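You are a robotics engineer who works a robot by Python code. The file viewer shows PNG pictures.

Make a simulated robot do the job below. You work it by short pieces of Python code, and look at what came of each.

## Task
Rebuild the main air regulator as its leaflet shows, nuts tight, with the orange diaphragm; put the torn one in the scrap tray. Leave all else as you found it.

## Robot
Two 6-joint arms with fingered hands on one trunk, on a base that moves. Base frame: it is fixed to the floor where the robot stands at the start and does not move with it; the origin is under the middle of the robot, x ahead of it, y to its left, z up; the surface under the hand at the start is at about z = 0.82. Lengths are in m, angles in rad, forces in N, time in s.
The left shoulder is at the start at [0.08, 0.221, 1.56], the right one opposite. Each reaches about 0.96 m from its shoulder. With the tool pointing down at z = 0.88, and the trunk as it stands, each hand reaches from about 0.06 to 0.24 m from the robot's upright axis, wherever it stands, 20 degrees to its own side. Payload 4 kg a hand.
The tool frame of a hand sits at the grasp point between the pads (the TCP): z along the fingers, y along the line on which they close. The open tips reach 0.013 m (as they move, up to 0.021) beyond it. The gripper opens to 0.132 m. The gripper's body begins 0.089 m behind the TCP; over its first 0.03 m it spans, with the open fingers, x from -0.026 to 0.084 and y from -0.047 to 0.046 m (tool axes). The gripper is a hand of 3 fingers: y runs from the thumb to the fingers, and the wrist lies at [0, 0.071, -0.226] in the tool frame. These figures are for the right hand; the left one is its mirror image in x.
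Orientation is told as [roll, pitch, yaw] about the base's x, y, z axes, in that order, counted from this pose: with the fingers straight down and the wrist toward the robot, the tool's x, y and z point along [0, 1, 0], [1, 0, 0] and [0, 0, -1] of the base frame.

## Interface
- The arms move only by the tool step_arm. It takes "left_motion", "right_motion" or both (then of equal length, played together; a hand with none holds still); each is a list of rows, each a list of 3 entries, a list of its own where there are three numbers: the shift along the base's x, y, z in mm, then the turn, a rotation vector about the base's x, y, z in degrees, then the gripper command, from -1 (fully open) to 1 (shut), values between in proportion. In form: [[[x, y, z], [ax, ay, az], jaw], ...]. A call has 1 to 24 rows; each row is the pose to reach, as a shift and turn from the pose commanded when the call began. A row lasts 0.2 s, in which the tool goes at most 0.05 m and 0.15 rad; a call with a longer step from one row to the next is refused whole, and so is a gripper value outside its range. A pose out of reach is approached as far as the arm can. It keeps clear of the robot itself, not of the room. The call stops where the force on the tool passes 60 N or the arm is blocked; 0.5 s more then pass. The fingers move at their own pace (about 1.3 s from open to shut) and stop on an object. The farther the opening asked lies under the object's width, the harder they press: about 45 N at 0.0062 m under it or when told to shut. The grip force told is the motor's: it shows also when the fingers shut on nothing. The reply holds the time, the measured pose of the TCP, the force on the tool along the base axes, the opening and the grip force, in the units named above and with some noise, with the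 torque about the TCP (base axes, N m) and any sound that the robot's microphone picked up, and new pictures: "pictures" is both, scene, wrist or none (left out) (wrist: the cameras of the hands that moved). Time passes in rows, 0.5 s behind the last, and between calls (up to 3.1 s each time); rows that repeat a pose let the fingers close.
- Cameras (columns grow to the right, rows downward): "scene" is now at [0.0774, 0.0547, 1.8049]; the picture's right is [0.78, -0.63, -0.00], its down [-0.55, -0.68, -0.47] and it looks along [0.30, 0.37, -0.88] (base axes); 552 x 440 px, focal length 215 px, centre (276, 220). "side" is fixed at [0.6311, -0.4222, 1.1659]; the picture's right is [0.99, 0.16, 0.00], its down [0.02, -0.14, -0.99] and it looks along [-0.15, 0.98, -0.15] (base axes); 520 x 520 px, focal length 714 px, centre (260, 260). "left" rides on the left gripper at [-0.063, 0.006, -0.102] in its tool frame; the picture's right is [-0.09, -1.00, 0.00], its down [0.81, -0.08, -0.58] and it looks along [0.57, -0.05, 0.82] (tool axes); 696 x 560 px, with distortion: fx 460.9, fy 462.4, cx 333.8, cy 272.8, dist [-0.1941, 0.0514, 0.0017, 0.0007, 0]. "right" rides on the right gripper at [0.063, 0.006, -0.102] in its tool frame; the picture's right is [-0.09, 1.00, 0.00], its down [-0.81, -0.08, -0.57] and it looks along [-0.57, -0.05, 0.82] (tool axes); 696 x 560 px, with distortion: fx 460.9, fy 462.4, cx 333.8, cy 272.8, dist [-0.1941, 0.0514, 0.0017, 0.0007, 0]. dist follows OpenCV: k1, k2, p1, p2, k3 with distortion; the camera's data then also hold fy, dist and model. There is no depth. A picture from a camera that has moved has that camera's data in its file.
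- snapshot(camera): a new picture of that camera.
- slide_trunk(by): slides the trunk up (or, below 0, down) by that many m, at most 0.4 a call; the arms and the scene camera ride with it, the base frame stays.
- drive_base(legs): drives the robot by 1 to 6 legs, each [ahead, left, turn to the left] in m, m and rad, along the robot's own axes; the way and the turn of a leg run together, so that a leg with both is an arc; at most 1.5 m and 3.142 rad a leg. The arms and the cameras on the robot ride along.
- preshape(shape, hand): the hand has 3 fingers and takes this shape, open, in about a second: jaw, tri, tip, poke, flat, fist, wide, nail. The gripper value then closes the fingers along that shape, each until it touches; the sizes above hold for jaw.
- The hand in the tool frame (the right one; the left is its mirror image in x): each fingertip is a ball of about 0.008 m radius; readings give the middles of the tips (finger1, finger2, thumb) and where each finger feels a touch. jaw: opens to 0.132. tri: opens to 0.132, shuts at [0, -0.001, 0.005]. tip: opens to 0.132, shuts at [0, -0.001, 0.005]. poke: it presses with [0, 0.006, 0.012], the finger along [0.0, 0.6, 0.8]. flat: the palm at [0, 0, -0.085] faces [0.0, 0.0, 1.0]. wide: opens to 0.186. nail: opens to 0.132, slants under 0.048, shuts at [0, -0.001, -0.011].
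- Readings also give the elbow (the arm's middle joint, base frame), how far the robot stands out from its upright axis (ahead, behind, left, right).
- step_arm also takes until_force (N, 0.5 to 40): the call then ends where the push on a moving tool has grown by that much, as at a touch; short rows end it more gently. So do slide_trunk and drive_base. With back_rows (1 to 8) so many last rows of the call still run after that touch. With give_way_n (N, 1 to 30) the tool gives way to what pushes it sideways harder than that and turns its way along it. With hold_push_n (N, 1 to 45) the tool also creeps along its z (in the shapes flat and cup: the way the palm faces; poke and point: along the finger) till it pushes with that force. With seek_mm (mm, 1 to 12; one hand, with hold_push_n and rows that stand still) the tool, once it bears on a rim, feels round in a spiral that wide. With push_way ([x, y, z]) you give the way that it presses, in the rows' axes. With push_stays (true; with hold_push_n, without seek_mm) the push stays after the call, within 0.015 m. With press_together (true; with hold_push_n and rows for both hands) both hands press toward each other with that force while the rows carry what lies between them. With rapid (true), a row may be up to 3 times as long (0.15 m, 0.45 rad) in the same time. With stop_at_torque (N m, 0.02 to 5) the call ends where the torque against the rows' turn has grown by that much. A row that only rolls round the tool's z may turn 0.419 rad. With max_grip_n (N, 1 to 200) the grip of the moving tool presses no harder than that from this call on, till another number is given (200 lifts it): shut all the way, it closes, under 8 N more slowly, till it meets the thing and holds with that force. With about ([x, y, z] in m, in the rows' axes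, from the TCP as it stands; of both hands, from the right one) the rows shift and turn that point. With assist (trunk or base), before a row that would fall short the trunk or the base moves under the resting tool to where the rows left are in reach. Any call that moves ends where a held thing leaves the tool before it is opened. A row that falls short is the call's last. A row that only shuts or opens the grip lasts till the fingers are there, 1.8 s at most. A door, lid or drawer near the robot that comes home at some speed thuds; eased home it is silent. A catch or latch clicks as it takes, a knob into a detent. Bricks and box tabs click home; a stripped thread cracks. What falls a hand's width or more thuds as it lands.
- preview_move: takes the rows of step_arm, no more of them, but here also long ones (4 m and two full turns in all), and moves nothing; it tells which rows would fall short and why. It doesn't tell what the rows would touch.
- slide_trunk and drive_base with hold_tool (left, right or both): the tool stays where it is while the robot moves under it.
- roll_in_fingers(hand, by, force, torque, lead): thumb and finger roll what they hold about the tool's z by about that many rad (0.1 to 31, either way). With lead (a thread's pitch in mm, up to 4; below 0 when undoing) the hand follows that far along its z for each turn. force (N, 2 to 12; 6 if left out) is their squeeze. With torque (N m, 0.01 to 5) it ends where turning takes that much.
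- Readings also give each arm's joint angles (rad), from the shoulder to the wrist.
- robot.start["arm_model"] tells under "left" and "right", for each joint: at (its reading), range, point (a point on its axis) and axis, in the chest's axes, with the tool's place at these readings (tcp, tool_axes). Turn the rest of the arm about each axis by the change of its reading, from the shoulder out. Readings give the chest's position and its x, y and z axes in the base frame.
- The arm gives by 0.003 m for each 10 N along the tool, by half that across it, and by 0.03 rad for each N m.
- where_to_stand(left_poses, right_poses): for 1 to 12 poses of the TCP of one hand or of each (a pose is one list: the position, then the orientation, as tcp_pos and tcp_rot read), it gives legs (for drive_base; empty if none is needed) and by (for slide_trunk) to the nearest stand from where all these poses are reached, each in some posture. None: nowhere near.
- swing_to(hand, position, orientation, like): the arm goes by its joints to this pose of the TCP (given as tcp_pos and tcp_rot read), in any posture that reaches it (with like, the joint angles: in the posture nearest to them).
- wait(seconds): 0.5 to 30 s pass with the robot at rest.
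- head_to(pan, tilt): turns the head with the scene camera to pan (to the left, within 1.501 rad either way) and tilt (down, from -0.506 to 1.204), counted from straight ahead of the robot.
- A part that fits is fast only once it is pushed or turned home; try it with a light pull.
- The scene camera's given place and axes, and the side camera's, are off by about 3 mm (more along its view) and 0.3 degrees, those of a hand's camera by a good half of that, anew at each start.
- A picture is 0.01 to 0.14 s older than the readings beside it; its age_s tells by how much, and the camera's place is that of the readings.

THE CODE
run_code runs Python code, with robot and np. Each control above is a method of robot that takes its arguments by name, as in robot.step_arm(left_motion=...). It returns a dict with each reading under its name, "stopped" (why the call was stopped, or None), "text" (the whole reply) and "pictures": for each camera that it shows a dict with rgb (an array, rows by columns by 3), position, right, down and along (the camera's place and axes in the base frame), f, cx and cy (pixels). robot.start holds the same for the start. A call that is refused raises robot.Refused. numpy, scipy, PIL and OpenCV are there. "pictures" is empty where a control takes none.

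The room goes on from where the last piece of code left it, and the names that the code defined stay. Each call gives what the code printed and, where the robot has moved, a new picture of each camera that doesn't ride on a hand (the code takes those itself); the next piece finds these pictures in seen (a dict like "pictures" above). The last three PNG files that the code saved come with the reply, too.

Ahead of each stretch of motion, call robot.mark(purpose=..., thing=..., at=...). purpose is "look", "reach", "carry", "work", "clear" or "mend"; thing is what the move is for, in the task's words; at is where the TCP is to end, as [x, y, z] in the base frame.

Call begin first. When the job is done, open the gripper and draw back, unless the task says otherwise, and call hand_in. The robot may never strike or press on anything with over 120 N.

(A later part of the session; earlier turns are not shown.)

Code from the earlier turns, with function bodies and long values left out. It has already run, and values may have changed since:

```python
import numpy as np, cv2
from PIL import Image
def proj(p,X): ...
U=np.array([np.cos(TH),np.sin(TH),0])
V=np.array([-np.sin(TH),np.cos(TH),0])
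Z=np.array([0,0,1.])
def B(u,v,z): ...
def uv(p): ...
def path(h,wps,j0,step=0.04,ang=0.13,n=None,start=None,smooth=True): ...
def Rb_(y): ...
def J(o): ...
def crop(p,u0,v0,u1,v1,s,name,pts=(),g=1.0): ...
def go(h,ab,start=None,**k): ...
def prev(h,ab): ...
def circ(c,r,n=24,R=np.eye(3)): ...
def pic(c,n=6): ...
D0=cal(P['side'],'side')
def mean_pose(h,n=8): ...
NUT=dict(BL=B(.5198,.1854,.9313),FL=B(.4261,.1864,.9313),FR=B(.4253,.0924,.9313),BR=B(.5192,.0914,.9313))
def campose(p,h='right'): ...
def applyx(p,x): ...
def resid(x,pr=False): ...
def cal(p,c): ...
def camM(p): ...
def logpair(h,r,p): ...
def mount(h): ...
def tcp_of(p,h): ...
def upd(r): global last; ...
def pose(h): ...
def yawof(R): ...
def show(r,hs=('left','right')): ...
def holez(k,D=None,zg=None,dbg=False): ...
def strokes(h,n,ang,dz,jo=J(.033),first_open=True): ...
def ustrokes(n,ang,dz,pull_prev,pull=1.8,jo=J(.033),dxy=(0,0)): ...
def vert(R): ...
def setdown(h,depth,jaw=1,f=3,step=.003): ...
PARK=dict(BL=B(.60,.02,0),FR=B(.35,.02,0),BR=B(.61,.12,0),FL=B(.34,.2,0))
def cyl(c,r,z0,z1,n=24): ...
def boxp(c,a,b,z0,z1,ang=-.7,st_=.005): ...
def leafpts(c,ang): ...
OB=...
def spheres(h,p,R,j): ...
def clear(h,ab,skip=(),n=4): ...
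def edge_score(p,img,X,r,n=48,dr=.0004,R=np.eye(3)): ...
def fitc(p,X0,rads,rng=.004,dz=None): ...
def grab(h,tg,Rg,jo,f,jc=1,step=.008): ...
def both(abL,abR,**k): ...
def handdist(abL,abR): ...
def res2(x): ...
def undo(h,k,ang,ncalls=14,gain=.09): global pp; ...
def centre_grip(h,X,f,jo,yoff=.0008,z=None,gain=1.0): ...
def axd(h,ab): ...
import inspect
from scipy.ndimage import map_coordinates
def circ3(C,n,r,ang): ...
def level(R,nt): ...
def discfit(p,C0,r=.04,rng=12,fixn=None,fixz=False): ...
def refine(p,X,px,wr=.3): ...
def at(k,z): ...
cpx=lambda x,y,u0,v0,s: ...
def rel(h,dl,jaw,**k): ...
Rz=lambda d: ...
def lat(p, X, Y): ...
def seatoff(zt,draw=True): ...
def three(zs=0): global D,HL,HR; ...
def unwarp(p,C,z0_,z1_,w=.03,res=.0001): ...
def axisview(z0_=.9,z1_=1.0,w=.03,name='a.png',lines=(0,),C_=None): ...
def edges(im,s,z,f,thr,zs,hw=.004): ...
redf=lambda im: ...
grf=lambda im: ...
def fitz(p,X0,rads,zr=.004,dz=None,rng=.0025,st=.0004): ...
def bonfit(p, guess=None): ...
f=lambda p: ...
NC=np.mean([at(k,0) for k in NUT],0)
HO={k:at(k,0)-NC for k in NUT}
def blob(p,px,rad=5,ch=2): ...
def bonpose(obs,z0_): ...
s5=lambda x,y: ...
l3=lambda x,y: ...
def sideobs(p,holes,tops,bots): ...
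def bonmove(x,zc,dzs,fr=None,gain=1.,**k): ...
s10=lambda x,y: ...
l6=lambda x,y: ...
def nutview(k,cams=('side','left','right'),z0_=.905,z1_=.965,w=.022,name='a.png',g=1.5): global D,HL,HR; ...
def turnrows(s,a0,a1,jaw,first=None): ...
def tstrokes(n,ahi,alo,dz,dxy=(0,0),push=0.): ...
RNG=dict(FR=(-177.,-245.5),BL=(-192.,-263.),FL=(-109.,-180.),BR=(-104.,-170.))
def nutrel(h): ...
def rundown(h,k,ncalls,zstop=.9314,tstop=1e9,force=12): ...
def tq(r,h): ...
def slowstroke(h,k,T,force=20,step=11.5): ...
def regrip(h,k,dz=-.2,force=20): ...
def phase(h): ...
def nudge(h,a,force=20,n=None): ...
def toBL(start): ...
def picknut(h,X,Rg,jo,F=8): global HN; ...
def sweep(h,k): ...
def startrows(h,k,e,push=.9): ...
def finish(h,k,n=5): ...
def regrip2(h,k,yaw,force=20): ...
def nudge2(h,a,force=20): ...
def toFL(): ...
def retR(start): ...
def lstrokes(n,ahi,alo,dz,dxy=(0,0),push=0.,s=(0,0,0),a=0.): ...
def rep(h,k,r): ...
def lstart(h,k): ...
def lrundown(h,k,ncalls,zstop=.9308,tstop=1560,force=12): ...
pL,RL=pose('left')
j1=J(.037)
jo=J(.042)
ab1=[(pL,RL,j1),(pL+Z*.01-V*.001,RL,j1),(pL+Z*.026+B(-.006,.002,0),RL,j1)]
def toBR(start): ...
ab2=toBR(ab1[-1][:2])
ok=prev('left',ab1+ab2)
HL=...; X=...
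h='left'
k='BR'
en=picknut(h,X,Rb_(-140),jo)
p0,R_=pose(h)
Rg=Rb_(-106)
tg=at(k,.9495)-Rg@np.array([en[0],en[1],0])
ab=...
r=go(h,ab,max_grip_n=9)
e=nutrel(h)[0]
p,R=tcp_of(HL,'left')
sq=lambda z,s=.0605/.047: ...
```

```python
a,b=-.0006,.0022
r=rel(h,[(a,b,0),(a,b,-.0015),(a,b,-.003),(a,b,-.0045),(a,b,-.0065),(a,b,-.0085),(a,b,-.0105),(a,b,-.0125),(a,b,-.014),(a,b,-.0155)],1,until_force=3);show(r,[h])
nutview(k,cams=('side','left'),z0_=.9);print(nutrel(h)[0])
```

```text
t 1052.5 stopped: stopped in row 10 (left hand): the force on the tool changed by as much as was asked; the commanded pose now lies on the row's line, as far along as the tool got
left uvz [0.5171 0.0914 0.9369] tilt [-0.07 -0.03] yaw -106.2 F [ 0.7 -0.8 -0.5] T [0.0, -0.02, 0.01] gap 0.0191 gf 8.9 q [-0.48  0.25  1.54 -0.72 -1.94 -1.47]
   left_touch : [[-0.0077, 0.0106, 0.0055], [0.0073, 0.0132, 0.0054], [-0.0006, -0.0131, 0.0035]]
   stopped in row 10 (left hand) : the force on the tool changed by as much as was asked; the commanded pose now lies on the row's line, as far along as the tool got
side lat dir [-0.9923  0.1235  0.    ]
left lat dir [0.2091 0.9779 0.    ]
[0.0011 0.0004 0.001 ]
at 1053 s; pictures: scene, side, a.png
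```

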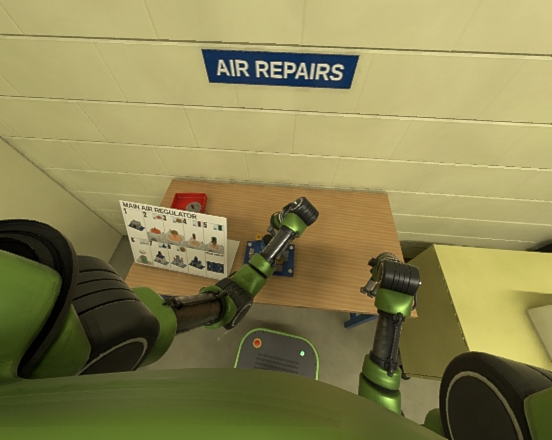

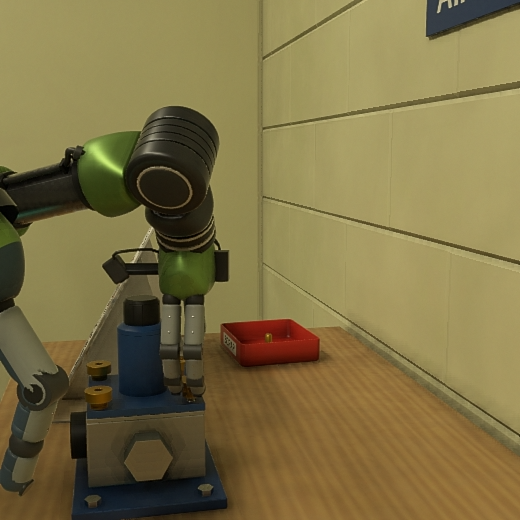

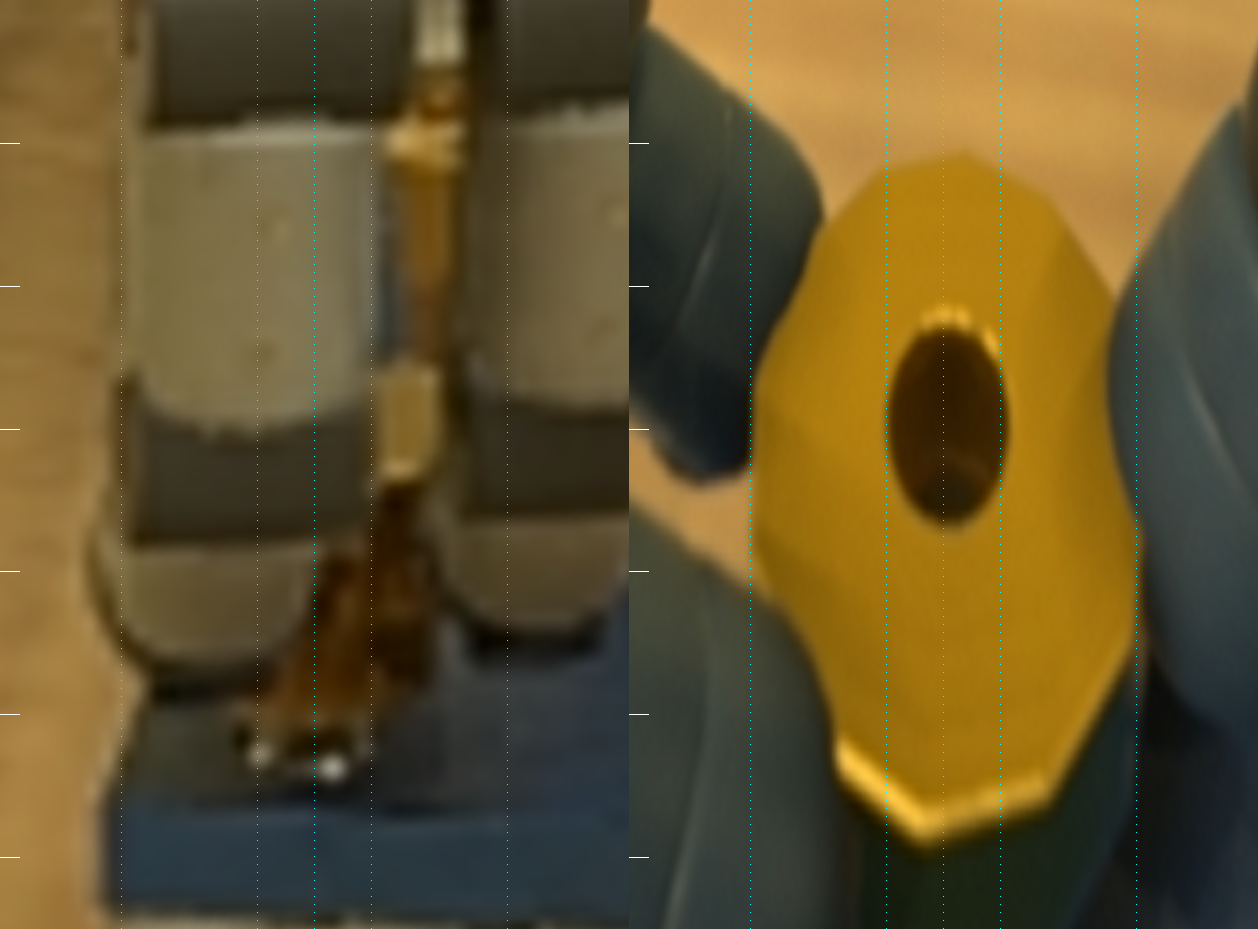

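```python
RNG['BR']=(-104.,-169.)
robot.mark(purpose='work',thing='nut (back right)',at=at(k,.931).tolist())
r,z=lstart(h,k)
if not r['stopped'] and z<=.9354:
    r=lrundown(h,k,5,zstop=.9307,tstop=1560)
nutview(k,cams=('side','left'),z0_=.9)
```

```text
24
t 1061.2 193 nut z 0.9346 (37) [0.5182 0.0922 0.9361] yaw -169.0 F [ 2.3  1.8 -0.1] Tz 0.01 gap 0.0205 [] None
e [ 1.6 -0.9  1. ] 14 t 1069.2 323 nut z 0.9346 (46) [0.5183 0.0908 0.9363] yaw -168.9 F [0.1 0.8 0.5] Tz 0.03 gap 0.0199 [] None
e [0.9 0.1 1.5] 13 t 1077.0 453 nut z 0.9342 (42) [0.5179 0.0917 0.9349] yaw -169.1 F [1.5 2.5 1.5] Tz 0.0 gap 0.021 [] None
e [ 0.6 -0.4  1.5] 13 t 1084.7 583 nut z 0.9338 (40) [0.5181 0.0913 0.9338] yaw -169.1 F [ 0.2 -2.   0.4] Tz 0.04 gap 0.0211 [] None
e [ 0.3 -0.6  1. ] 14 t 1092.4 713 nut z 0.9334 (47) [0.5194 0.0913 0.9344] yaw -169.1 F [ 1.1 -1.8  0.1] Tz 0.06 gap 0.0165 [] None
e [-0.  1.  1.] 14 t 1100.2 843 nut z 0.9330 (38) [0.5187 0.0908 0.9341] yaw -168.8 F [-0.4 -0.6  0.6] Tz 0.05 gap 0.02 [] None
side lat dir [-0.9923  0.1235  0.    ]
left lat dir [ 0.9621  0.2728 -0.    ]
at 1100 s; pictures: scene, side, a.png
```

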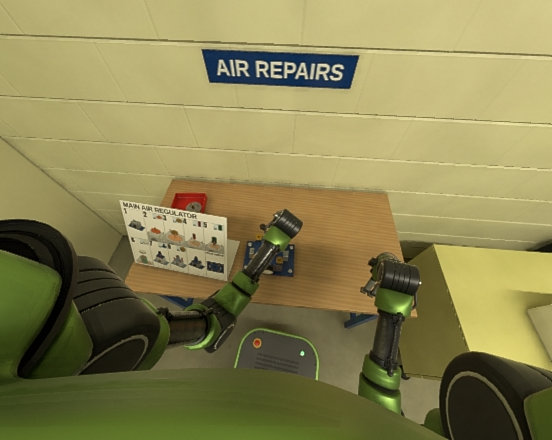

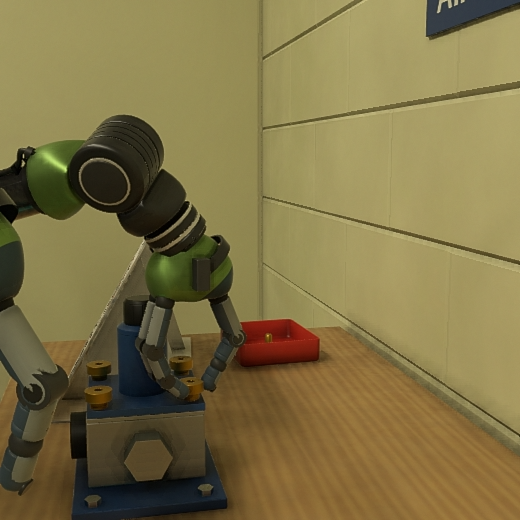

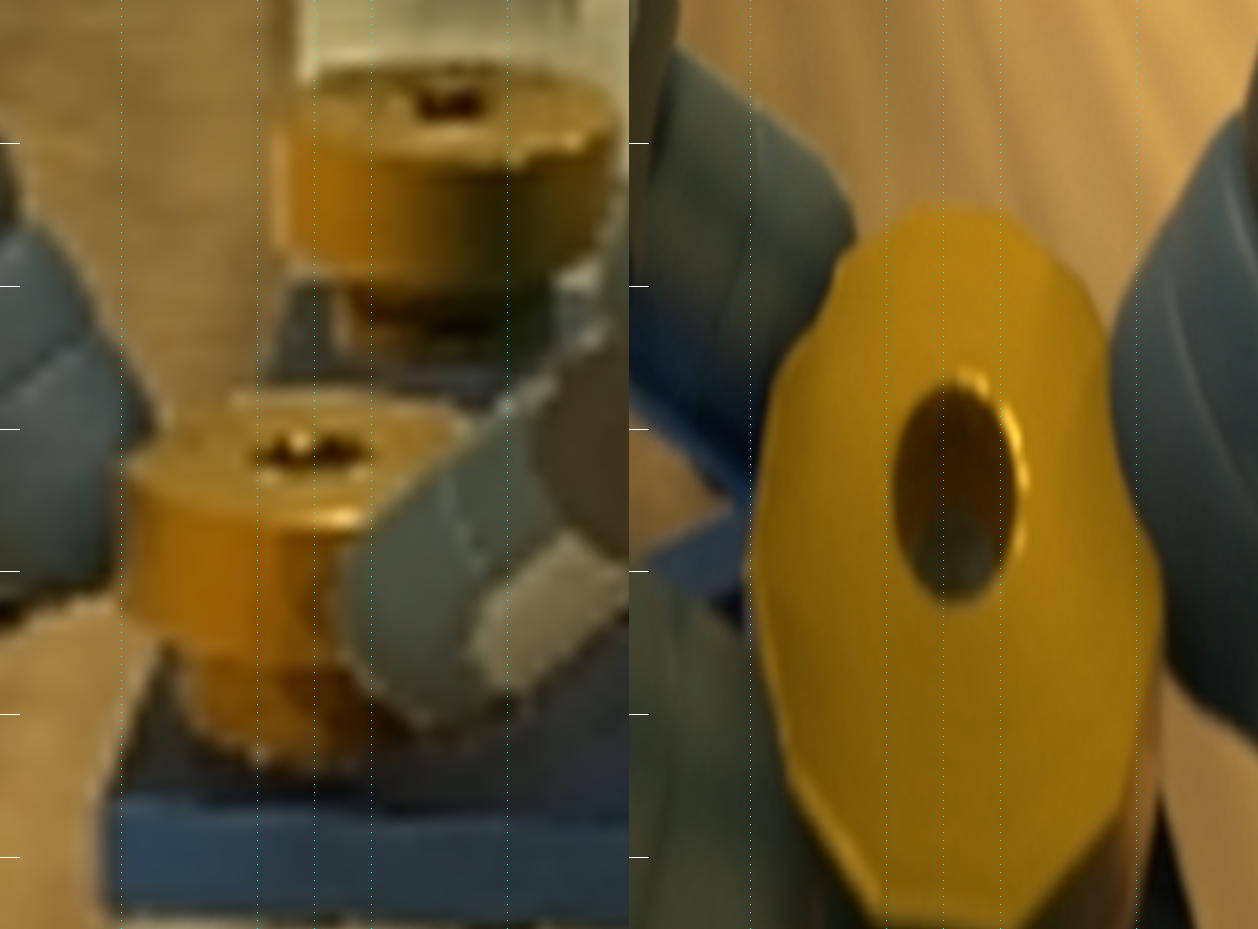

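```python
r=lrundown(h,k,6,zstop=.9304,tstop=1600)
nutview(k,cams=('side','left'),z0_=.9);print(phase(h)[:2])
```

```text
e [-1.2  0.1  0.5] 14 t 1107.7 973 nut z 0.9326 (46) [0.5192 0.0909 0.9325] yaw -168.9 F [ 0.7  1.  -0.4] Tz 0.04 gap 0.0175 [] None
e [ 0.5  1.  -0. ] 14 t 1115.5 1103 nut z 0.9322 (44) [0.5196 0.0907 0.9325] yaw -169.2 F [ 2.4 -0.1 -0.5] Tz 0.02 gap 0.0182 [] None
e [ 0.   1.4 -0. ] 14 t 1123.4 1233 nut z 0.9317 (45) [0.5184 0.0901 0.9334] yaw -169.2 F [-0.6 -4.2  0.1] Tz 0.01 gap 0.0194 [] None
e [-0.9  0.3  0.5] 14 t 1132.2 1363 nut z 0.9315 (46) [0.5184 0.0907 0.934 ] yaw -169.1 F [-1.2 -0.7 -0.6] Tz 0.01 gap 0.0209 [] None
e [-0.3  0.1  0.5] 14 t 1139.6 1493 nut z 0.9310 (36) [0.5206 0.0911 0.9348] yaw -168.8 F [ 0.2 -1.8  0.4] Tz 0.03 gap 0.0191 [] None
e [-0.6  1.4  2. ] 13 t 1147.1 1623 nut z 0.9305 (31) [0.5199 0.091  0.9326] yaw -169.1 F [-0.2 -2.1  0. ] Tz 0.03 gap 0.0214 [] None
side lat dir [-0.9923  0.1235  0.    ]
left lat dir [ 0.9689  0.2474 -0.    ]
(np.float64(11.0), np.float64(21.2))
at 1147 s; pictures: scene, side, a.png
```

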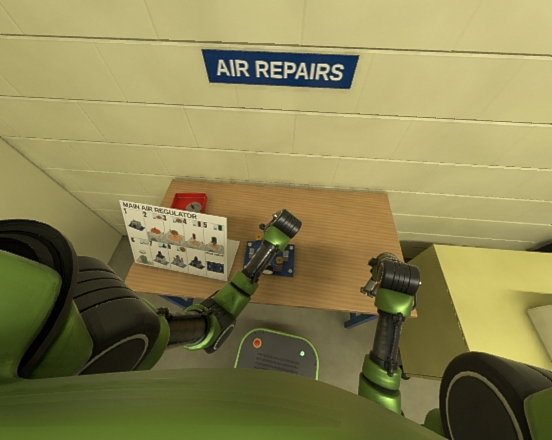

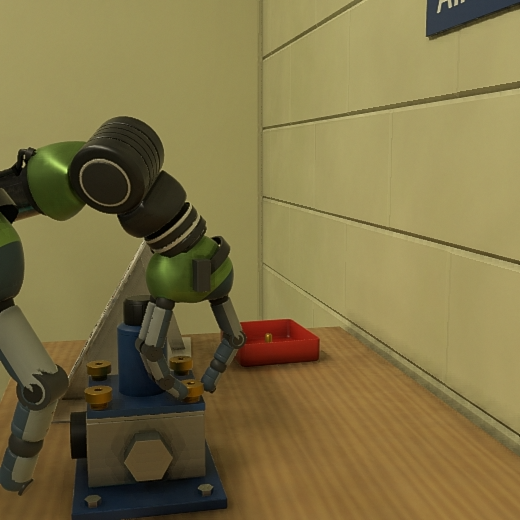

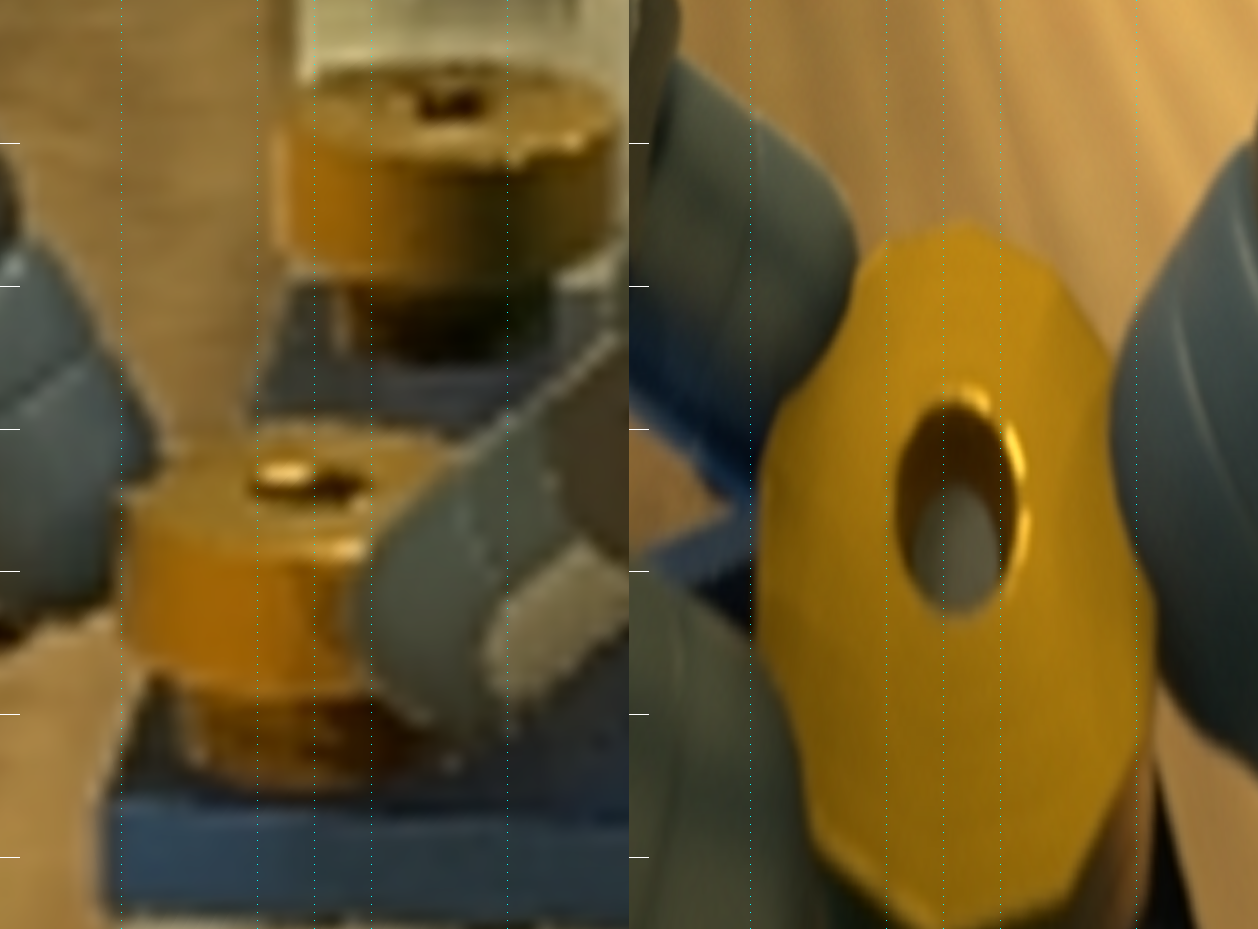

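```python
for i in range(3):
    regrip(h,k,dz=-.8 if i==0 else -.2,force=26)
    ph0=phase(h);print(ph0[:2],nutrel(h)[0])
    r=slowstroke(h,k,.18,force=26,step=9.5)
    if r['stopped'] or r[h+'_torque'][2]>.2: break
ph=phase(h);print(ph[:2],r[h+'_touch'])
Image.fromarray(f(ph[2])).save('a.png')
```

```text
t 1150.3 1623 nut z 0.9296 (1) [0.5191 0.0931 0.9314] yaw -103.9 F [0.8 1.2 0.1] Tz 0.04 gap 0.0221 [] None
(np.float64(8.5), np.float64(29.6)) [-0.0004  0.002   0.0005]
t 1152.4 turned 65.2 1688 yaw -169.2 T [-0.02, 0.02, 0.02] F [3.4, 0.3, 0.0] gap 0.0224 None []
t 1155.8 1688 nut z 0.9307 (6) [0.5198 0.0905 0.9319] yaw -103.8 F [-0.4  1.6 -0.4] Tz 0.0 gap 0.0194 [] None
(np.float64(6.5), np.float64(32.5)) [-0.0005  0.0016  0.0005]
t 1161.2 turned 63.2 1751 yaw -167.0 T [-0.01, 0.03, 0.1] F [1.9, -1.6, 0.3] gap 0.0193 stopped in row 7 (left hand): the torque grew by the amount asked; the commanded pose is now the measured one []
(np.float64(12.5), np.float64(18.6)) [[-0.0079, 0.0134, 0.0047], [0.0082, 0.0113, 0.0045], [0.0005, -0.0105, 0.0032]]
at 1161 s; pictures: scene, side, a.png
```

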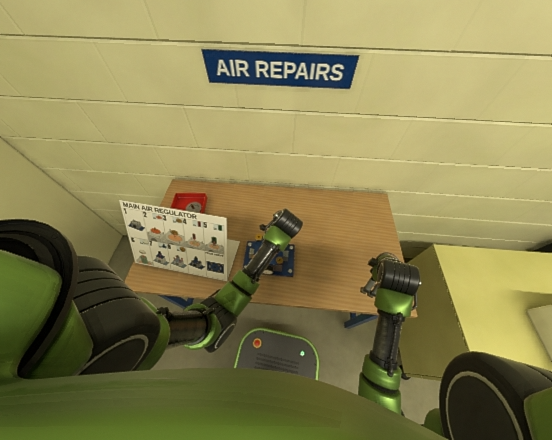

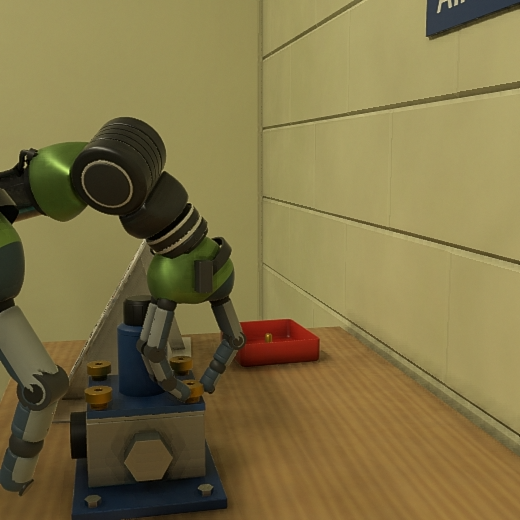

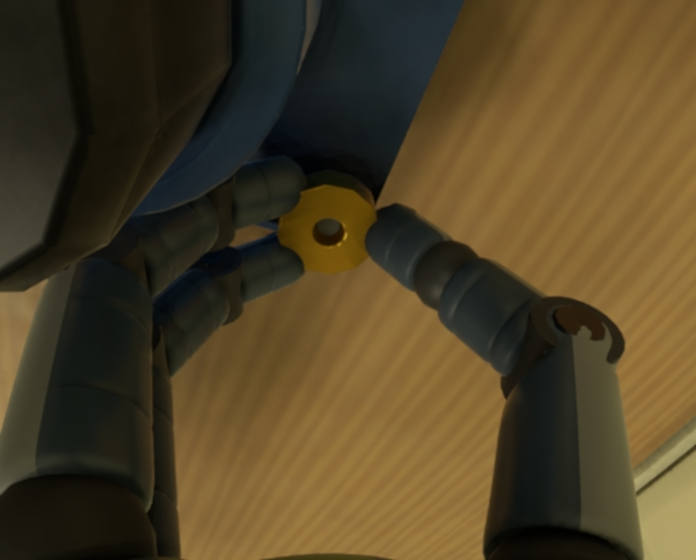

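```python
regrip(h,k,dz=0,force=28)
ph0=phase(h);print(ph0[:2],nutrel(h)[0])
r,ph=nudge(h,-10,force=28);print(r[h+'_touch'])
Image.fromarray(np.hstack([crop(q[2],240,140,430,320,4,None,g=1.2) for q in (ph0,ph)])).save('a.png')
```

```text
t 1164.7 1751 nut z 0.9309 (8) [0.5199 0.0906 0.9315] yaw -103.9 F [ 2.1  0.4 -0.2] Tz -0.08 gap 0.0193 [] None
(np.float64(13.5), np.float64(37.3)) [-0.0017  0.0005  0.0005]
t 1165.7 yaw -113.7 phase (np.float64(12.5), np.float64(35.8)) T [-0.07, 0.02, 0.14] F [2.7, -0.3, 0.2] None [('left_mean force', [2.04, 0.34, 0.01])]
[[-0.0086, 0.0137, 0.0057], [0.0075, 0.0088, 0.0041], [-0.0012, -0.0115, 0.0032]]
at 1166 s; pictures: scene, side, a.png
```

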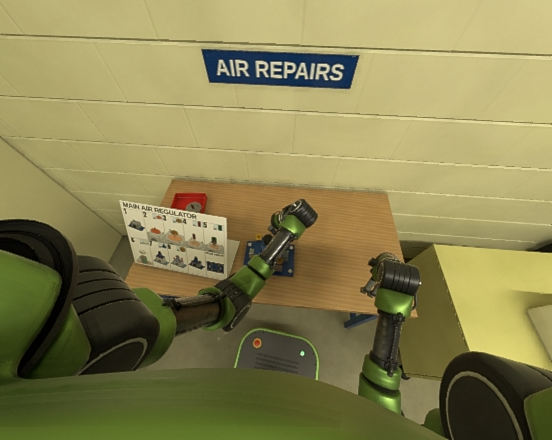

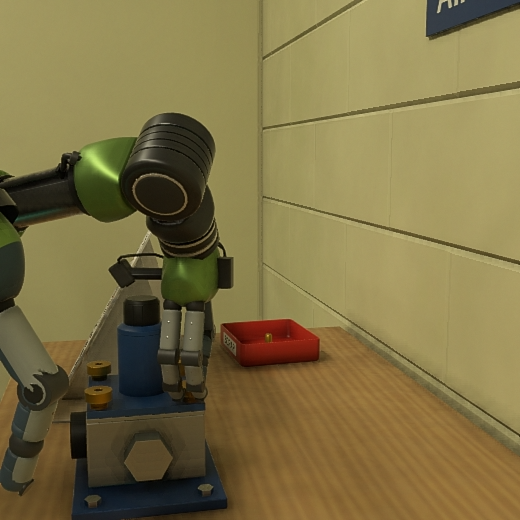

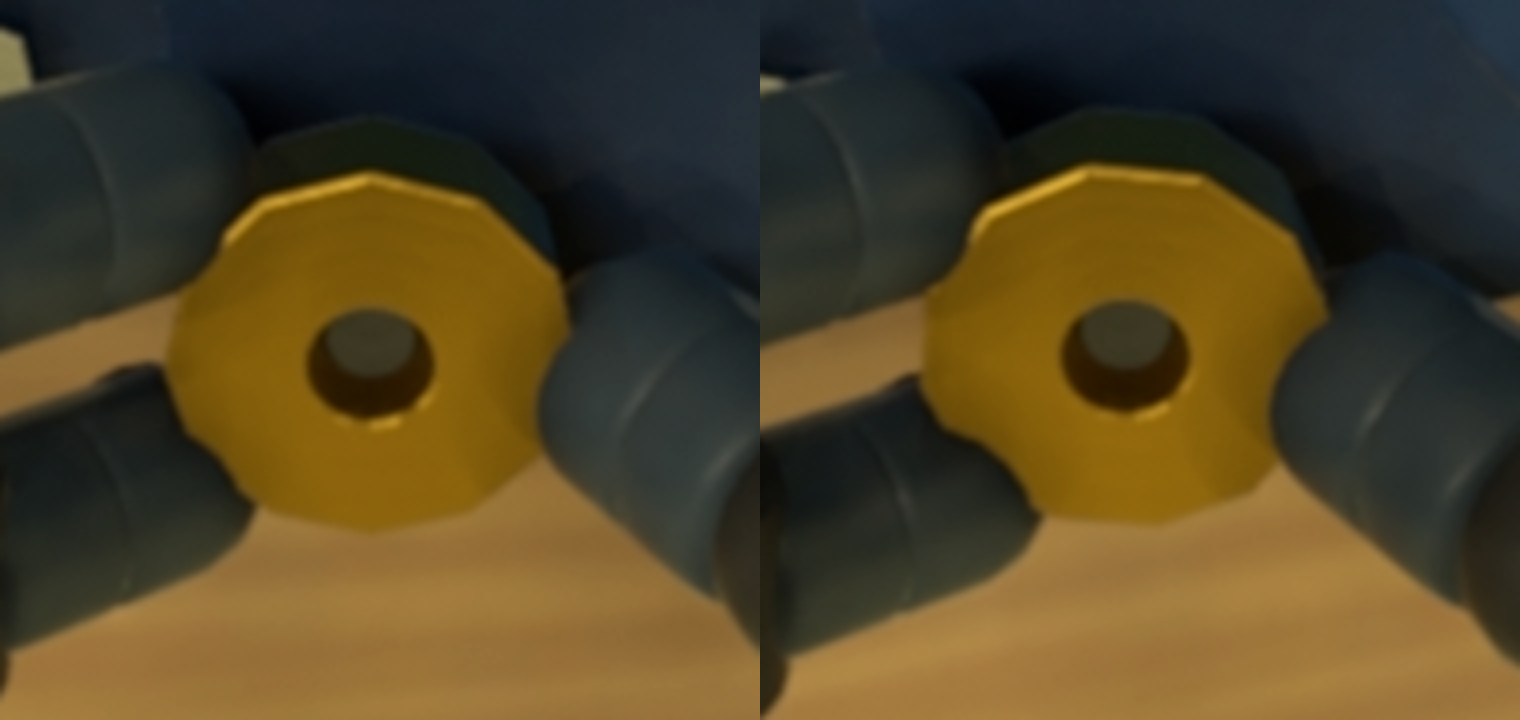

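```python
for i in range(4):
    r=nudge2(h,-7,force=28)
    if r['stopped'] or r[h+'_torque'][2]>=.31: break
H=pic(h,6);Image.fromarray(f(H)).save('a.png')
```

```text
t 1166.5 yaw -120.5 T [-0.06, 0.03, 0.21] F [3.3, 1.3, 0.3] None [('left_mean force', [3.51, 0.56, -0.67])] [[-0.0072, 0.0136, 0.0058], [0.009, 0.0089, 0.0038], [0.0002, -0.0123, 0.0036]]
t 1167.4 yaw -127.3 T [-0.02, 0.04, 0.27] F [3.8, 0.5, -0.5] None [('left_mean force', [4.38, 0.57, 0.03])] [[-0.008, 0.0129, 0.0054], [0.0081, 0.0091, 0.0036], [0.0002, -0.0119, 0.0033]]
t 1168.4 yaw -134.4 T [-0.02, -0.01, 0.36] F [5.1, -2.1, 0.8] None [('left_mean force', [4.86, -1.29, -0.08])] [[-0.0078, 0.0135, 0.0046], [0.0085, 0.0092, 0.0037], [0.0007, -0.0126, 0.0035]]
at 1168 s; pictures: scene, side, a.png
```

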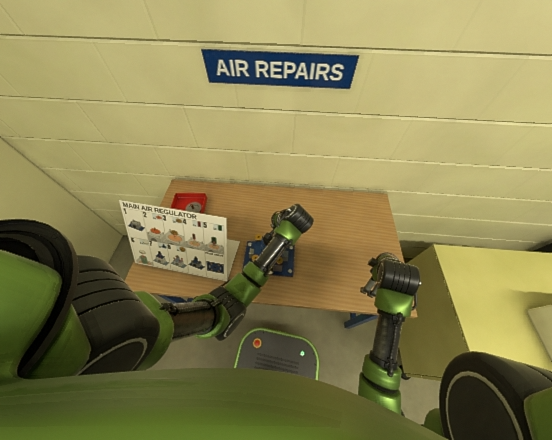

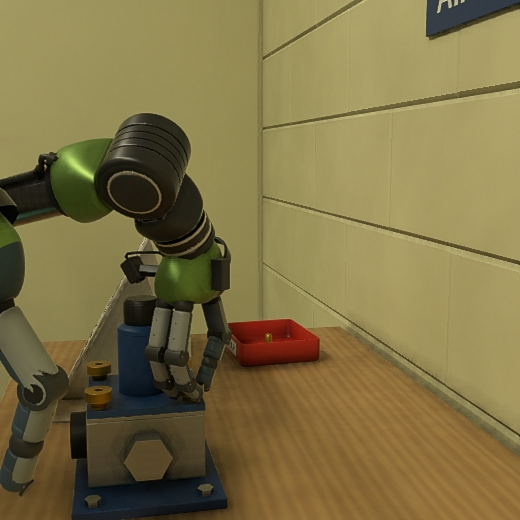

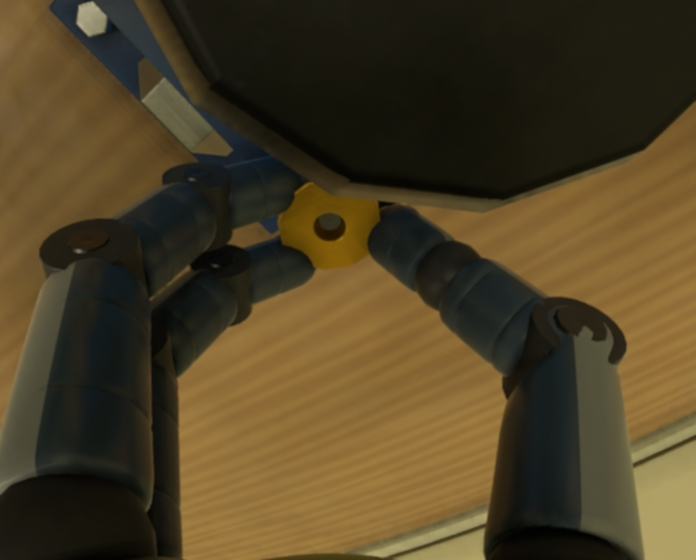

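```python
print(phase(h)[:2])
OB['nBRs']=cyl(NUT['BR'],.0137,.912,.931)
pL,RL=pose('left');j1=J(.037)
ab1=[(pL,RL,j1),(pL+Z*.01,RL,j1),(pL+Z*.026+B(.002,-.004,0),RL,j1)]
def retL(start): return path('left',[(B(.515,.075,1.0),Rb_(-134),j1),(B(.475,.09,1.05),Rb_(-135),j1),(B(.39,.19,1.045),Rb_(-138),J(.03)),(B(.338,.30,.99),Rb_(-140),J(.02))],j1,start=start,step=.042)
ab2=retL(ab1[-1][:2])
for ab in (ab1,ab2): print(len(ab),clear('left',ab),axd('left',ab))
ok=prev('left',ab1+ab2);print(handdist(ab1+ab2,[(*pose('right'),J(.06))]))
for p,R,j in ab1+ab2: print(uv(p),end=' ')
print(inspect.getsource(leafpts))
SC=pic('scene',8);crop(SC,100,180,260,300,8,'a.png');
```

```text
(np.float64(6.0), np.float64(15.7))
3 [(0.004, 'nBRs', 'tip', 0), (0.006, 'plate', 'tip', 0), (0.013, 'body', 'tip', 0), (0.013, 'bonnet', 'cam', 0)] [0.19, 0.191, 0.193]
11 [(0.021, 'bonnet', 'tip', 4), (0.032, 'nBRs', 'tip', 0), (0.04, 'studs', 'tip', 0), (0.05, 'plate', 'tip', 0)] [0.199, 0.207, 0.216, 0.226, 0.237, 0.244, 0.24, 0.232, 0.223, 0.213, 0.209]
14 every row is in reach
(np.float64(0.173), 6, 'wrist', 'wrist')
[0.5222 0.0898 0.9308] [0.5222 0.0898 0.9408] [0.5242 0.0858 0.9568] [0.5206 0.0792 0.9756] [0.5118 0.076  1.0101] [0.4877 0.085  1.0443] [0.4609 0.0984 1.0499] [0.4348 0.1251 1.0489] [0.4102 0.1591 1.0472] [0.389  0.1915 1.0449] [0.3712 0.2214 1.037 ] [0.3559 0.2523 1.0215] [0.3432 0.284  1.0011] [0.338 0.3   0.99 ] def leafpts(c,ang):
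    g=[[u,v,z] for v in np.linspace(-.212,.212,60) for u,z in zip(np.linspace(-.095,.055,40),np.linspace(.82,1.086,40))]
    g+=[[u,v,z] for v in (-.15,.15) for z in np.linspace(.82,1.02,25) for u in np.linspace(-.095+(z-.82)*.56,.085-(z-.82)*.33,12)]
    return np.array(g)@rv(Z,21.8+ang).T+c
at 1168 s; pictures: scene, side, a.png
```

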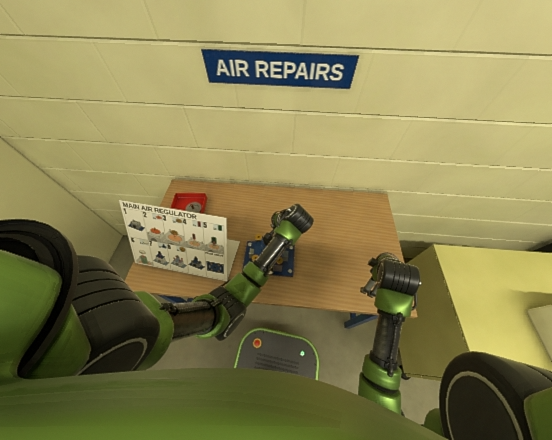

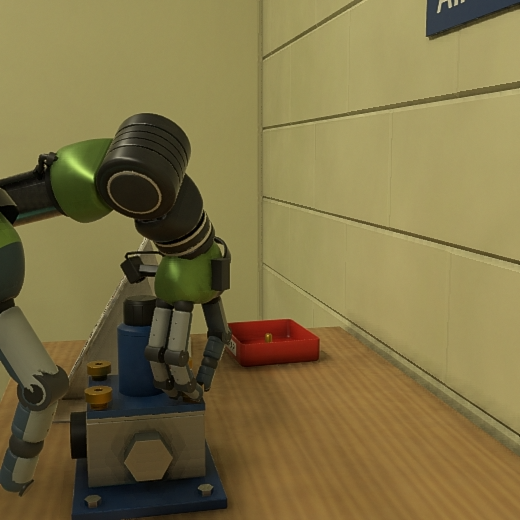

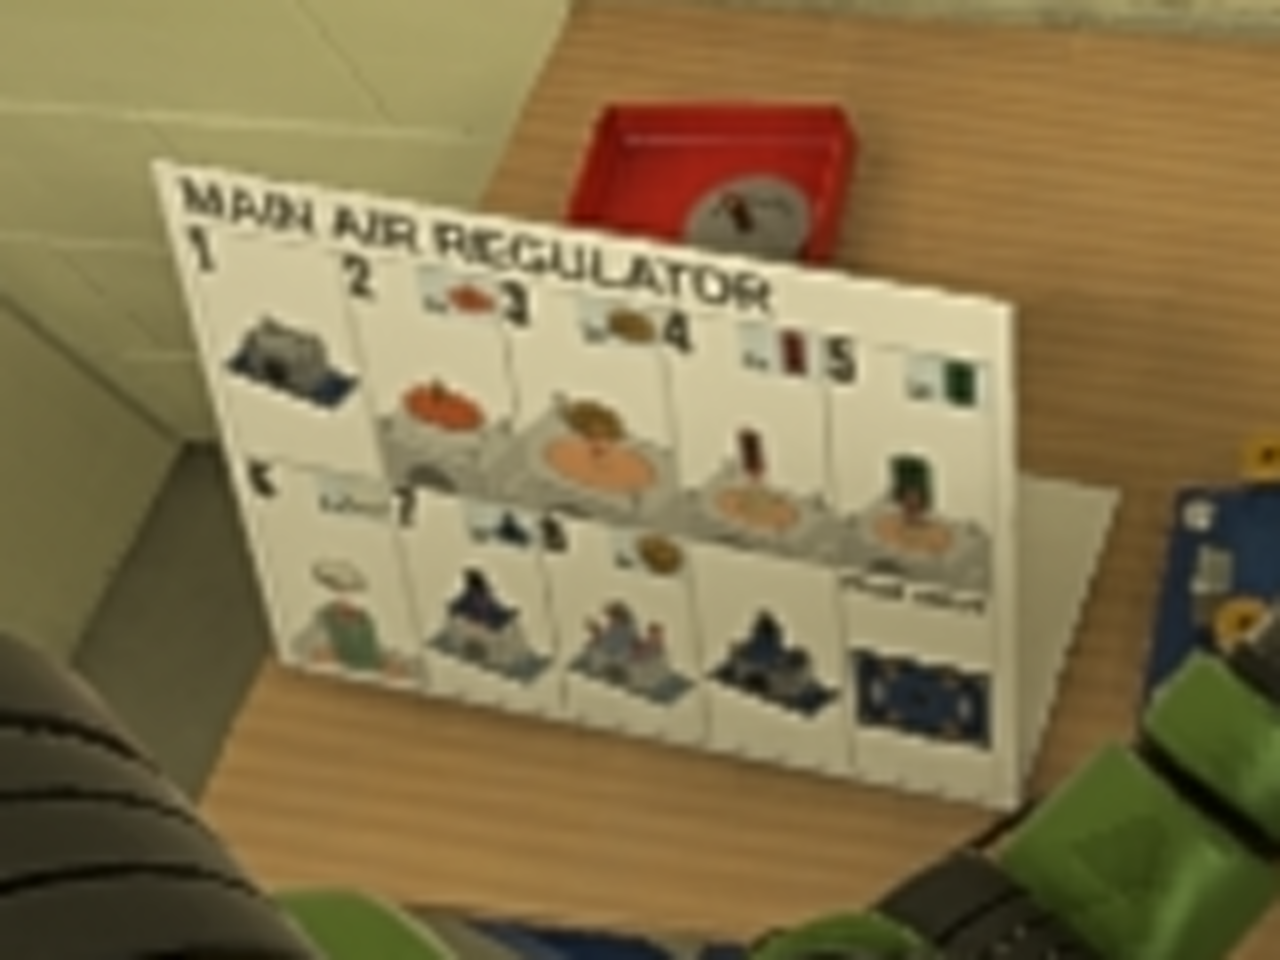

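```python
def retL(start): return path('left',[(B(.515,.072,1.0),Rb_(-134),j1),(B(.47,.082,1.054),Rb_(-135),j1),(B(.385,.2,1.048),Rb_(-138),J(.035)),(B(.338,.34,1.01),Rb_(-140),J(.035))],j1,start=start,step=.042)
ab=ab1+retL(ab1[-1][:2]);print(len(ab),clear('left',ab[3:]));assert prev('left',ab)
robot.mark(purpose='clear',thing='nut (back right)',at=ab[-1][0].tolist())
r=go('left',ab);show(r,['left'])
D=pic('side',24);DF=D;HL=pic('left',6)
D0c=cal(D0,'side')
for k_ in NUT: print(k_,holez(k_,D,zg=.9306),holez(k_,D0c,zg=.9306))
Image.fromarray(np.vstack([crop(p,70,345,220,425,8,None,g=1.4) for p in (D,D0)])).save('a.png')
Image.fromarray(f(HL)).save('b.png')
```

```text
15 [(0.025, 'bonnet', 'tip', 4), (0.032, 'nBRs', 'tip', 0), (0.039, 'studs', 'tip', 0), (0.05, 'plate', 'tip', 0)]
15 every row is in reach
t 1174.3 stopped: None
left uvz [0.3358 0.339  1.0104] tilt [0.18 0.27] yaw -140.5 F [ 0.4 -0.5  0.6] T [0.04, -0.03, 0.01] gap 0.0355 gf 0.0 q [ 0.14 -0.53  2.5  -0.42 -1.4  -2.52]
BL (np.float64(0.9301999999999998), np.float32(36.18042)) (np.float64(0.9304999999999998), np.float32(47.648422))
FL (np.float64(0.9305999999999998), np.float32(49.33183)) (np.float64(0.9304999999999998), np.float32(55.854076))
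FR (np.float64(0.9308999999999997), np.float32(52.39003)) (np.float64(0.9306999999999997), np.float32(49.210873))
BR (np.float64(0.9300999999999998), np.float32(47.785965)) (np.float64(0.9302999999999998), np.float32(46.320408))
at 1174 s; pictures: scene, side, a.png, b.png
```

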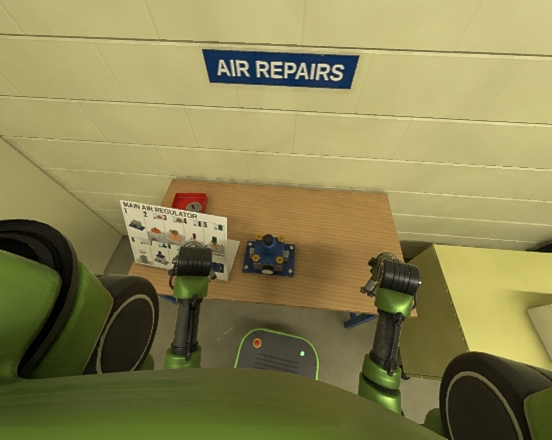

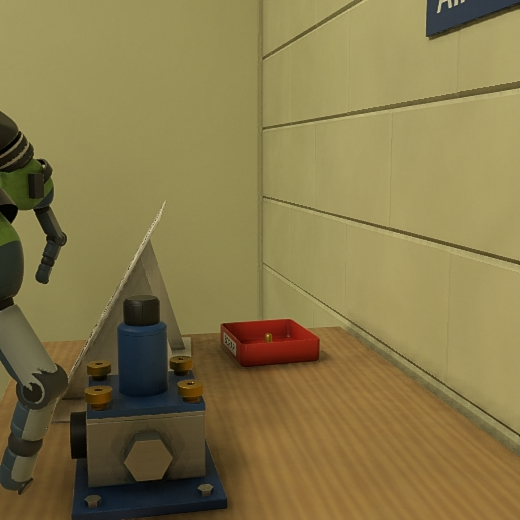

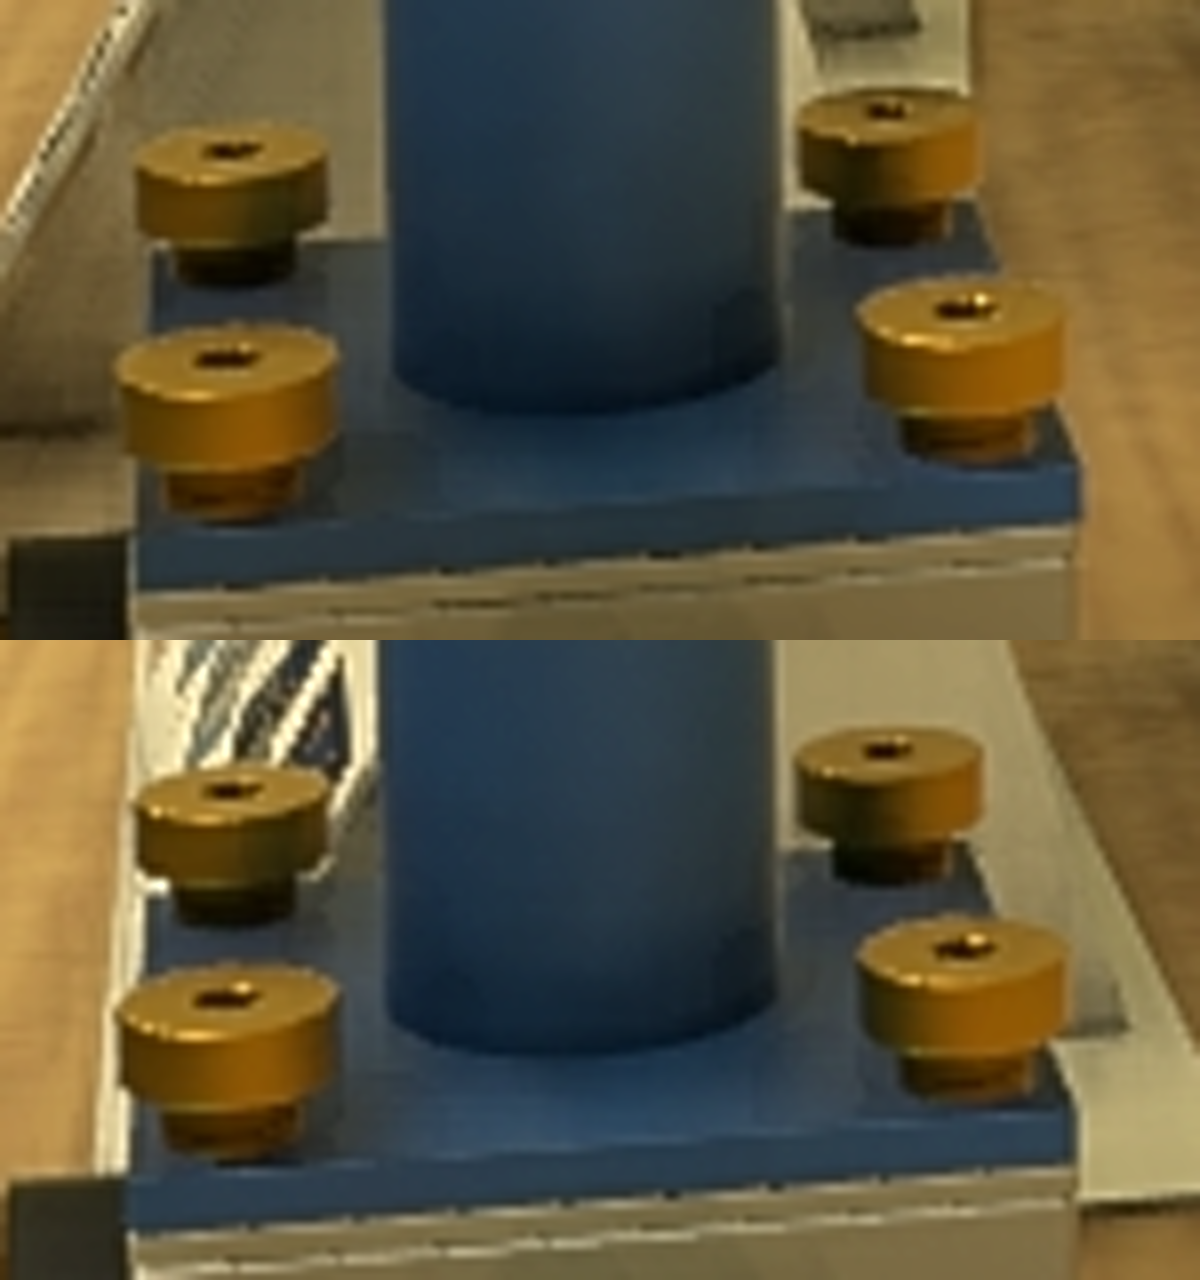

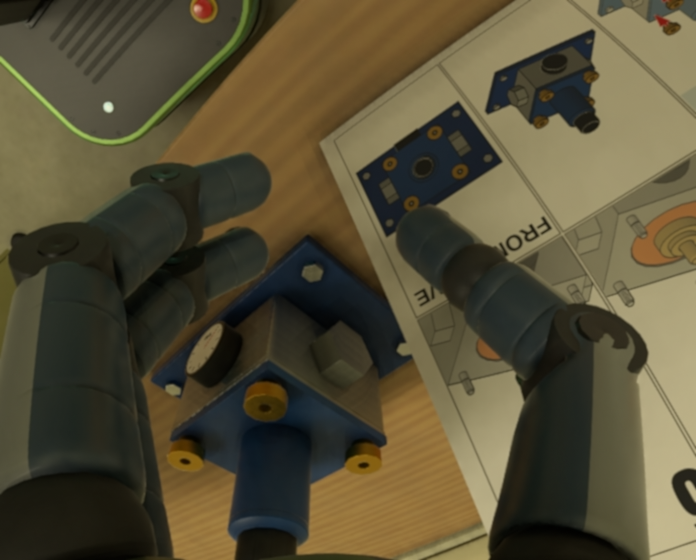

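```python
def nutshift(A,Bp,k_):
    # vertical shift (px, + = lower now) of the nut's inner edges, A (now) against Bp (start)
    c=at(k_,.9306);d=c-np.array(A['position']);d[2]=0;d/=np.linalg.norm(d);n=np.cross(Z,d)
    res=[]
    for zz,rr,nm in ((.9306,.0133,'top front'),(.9306-.0105,.0133,'head bottom'),(.9306,-.0133,'top back')):
        th=np.radians(np.linspace(-45,45,41));P=proj(A,at(k_,zz)-np.outer(np.cos(th),d)*rr+np.outer(np.sin(th),n)*abs(rr))
        s=np.linspace(-2.5,2.5,51);pos=[]
        for p in (A,Bp):
            rgb=p['rgb'].astype(float)
            prof=np.stack([np.mean([map_coordinates(rgb[...,ch],[q[1]+s,q[0]+0*s],order=3) for q in P],0) for ch in range(3)],1)
            g=np.linalg.norm(np.gradient(prof,axis=0),axis=1);i=g.argmax();w=np.clip(g-.5*g.max(),0,None)*(np.abs(s-s[i])<1.2)
            pos.append((w*s).sum()/w.sum())
        res.append(round(pos[0]-pos[1],2))
    return res,round(np.linalg.norm(c-np.array(A['position']))/714*1000,2)
for k_ in NUT: print(k_,nutshift(DF,D0c,k_))
# fixed reference: body edges
def edgeshift(P):
    s=np.linspace(-2.5,2.5,51);pos=[]
    for p in (DF,D0c):
        rgb=p['rgb'].astype(float);prof=np.stack([np.mean([map_coordinates(rgb[...,ch],[q[1]+s,q[0]+0*s],order=3) for q in P],0) for ch in range(3)],1)
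        g=np.linalg.norm(np.gradient(prof,axis=0),axis=1);i=g.argmax();w=np.clip(g-.5*g.max(),0,None)*(np.abs(s-s[i])<1.2);pos.append((w*s).sum()/w.sum())
    return round(pos[0]-pos[1],2)
print('plate bottom',edgeshift(np.linspace([92,418.2],[200,410.6],60)),'knob top',edgeshift(np.linspace([134,295.5],[148,295],15)))
```

```text
BL ([np.float64(0.21), np.float64(-0.03), np.float64(0.03)], np.float64(1.19))
FL ([np.float64(0.01), np.float64(0.01), np.float64(2.11)], np.float64(1.18))
FR ([np.float64(-0.06), np.float64(-0.01), np.float64(0.01)], np.float64(1.06))
BR ([np.float64(0.08), np.float64(0.01), np.float64(-0.1)], np.float64(1.06))
plate bottom 0.09 knob top -0.01
at 1174 s; pictures: none, as the robot has not moved
```

```python
h='right';k='BL';jo=J(.036);Rg=Rb_(-194)
tg=at(k,.944)-Rg@np.array([0,.001,0])
ab=path(h,[(B(.545,.02,1.0),Rb_(-203),J(.045)),(B(.575,.15,.975),Rb_(-199),jo),(tg+Z*.018+B(.008,.002,0),Rg,jo),(tg,Rg,jo)],J(.06),step=.044)
print(len(ab),clear(h,ab,n=5),axd(h,ab));prev(h,ab);print(handdist([(*pose('left'),J(.035))],ab+[(at(k,.932),Rb_(y),jo) for y in (-200,-215,-230,-245)]))
for p,R,j in ab: print(uv(p),end=' ')
```

```text
14 [(0.007, 'bonnet', 'k2', 13), (0.007, 'nBLs', 'tip', 13), (0.018, 'studs', 'tip', 13), (0.019, 'plate', 'tip', 13), (0.026, 'body', 'tip', 13)] [0.481, 0.444, 0.408, 0.373, 0.338, 0.304, 0.27, 0.237, 0.202, 0.161, 0.126, 0.105, 0.091, 0.083]
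14 every row is in reach
(np.float64(0.055), 15, 'box', 'wrist')
[ 0.364  -0.2081  0.999 ] [ 0.3986 -0.1806  0.9994] [ 0.43   -0.1517  0.9996] [ 0.4584 -0.1214  0.9998] [ 0.4838 -0.0898  0.9999] [ 0.5061 -0.0569  1.    ] [ 0.5256 -0.0226  1.    ] [0.5421 0.0129 1.    ] [0.5568 0.053  0.9975] [0.5695 0.0982 0.9896] [0.5758 0.1365 0.9798] [0.5647 0.162  0.9717] [0.5288 0.1859 0.9622] [0.5205 0.184  0.944 ]
at 1174 s; pictures: scene, side
```

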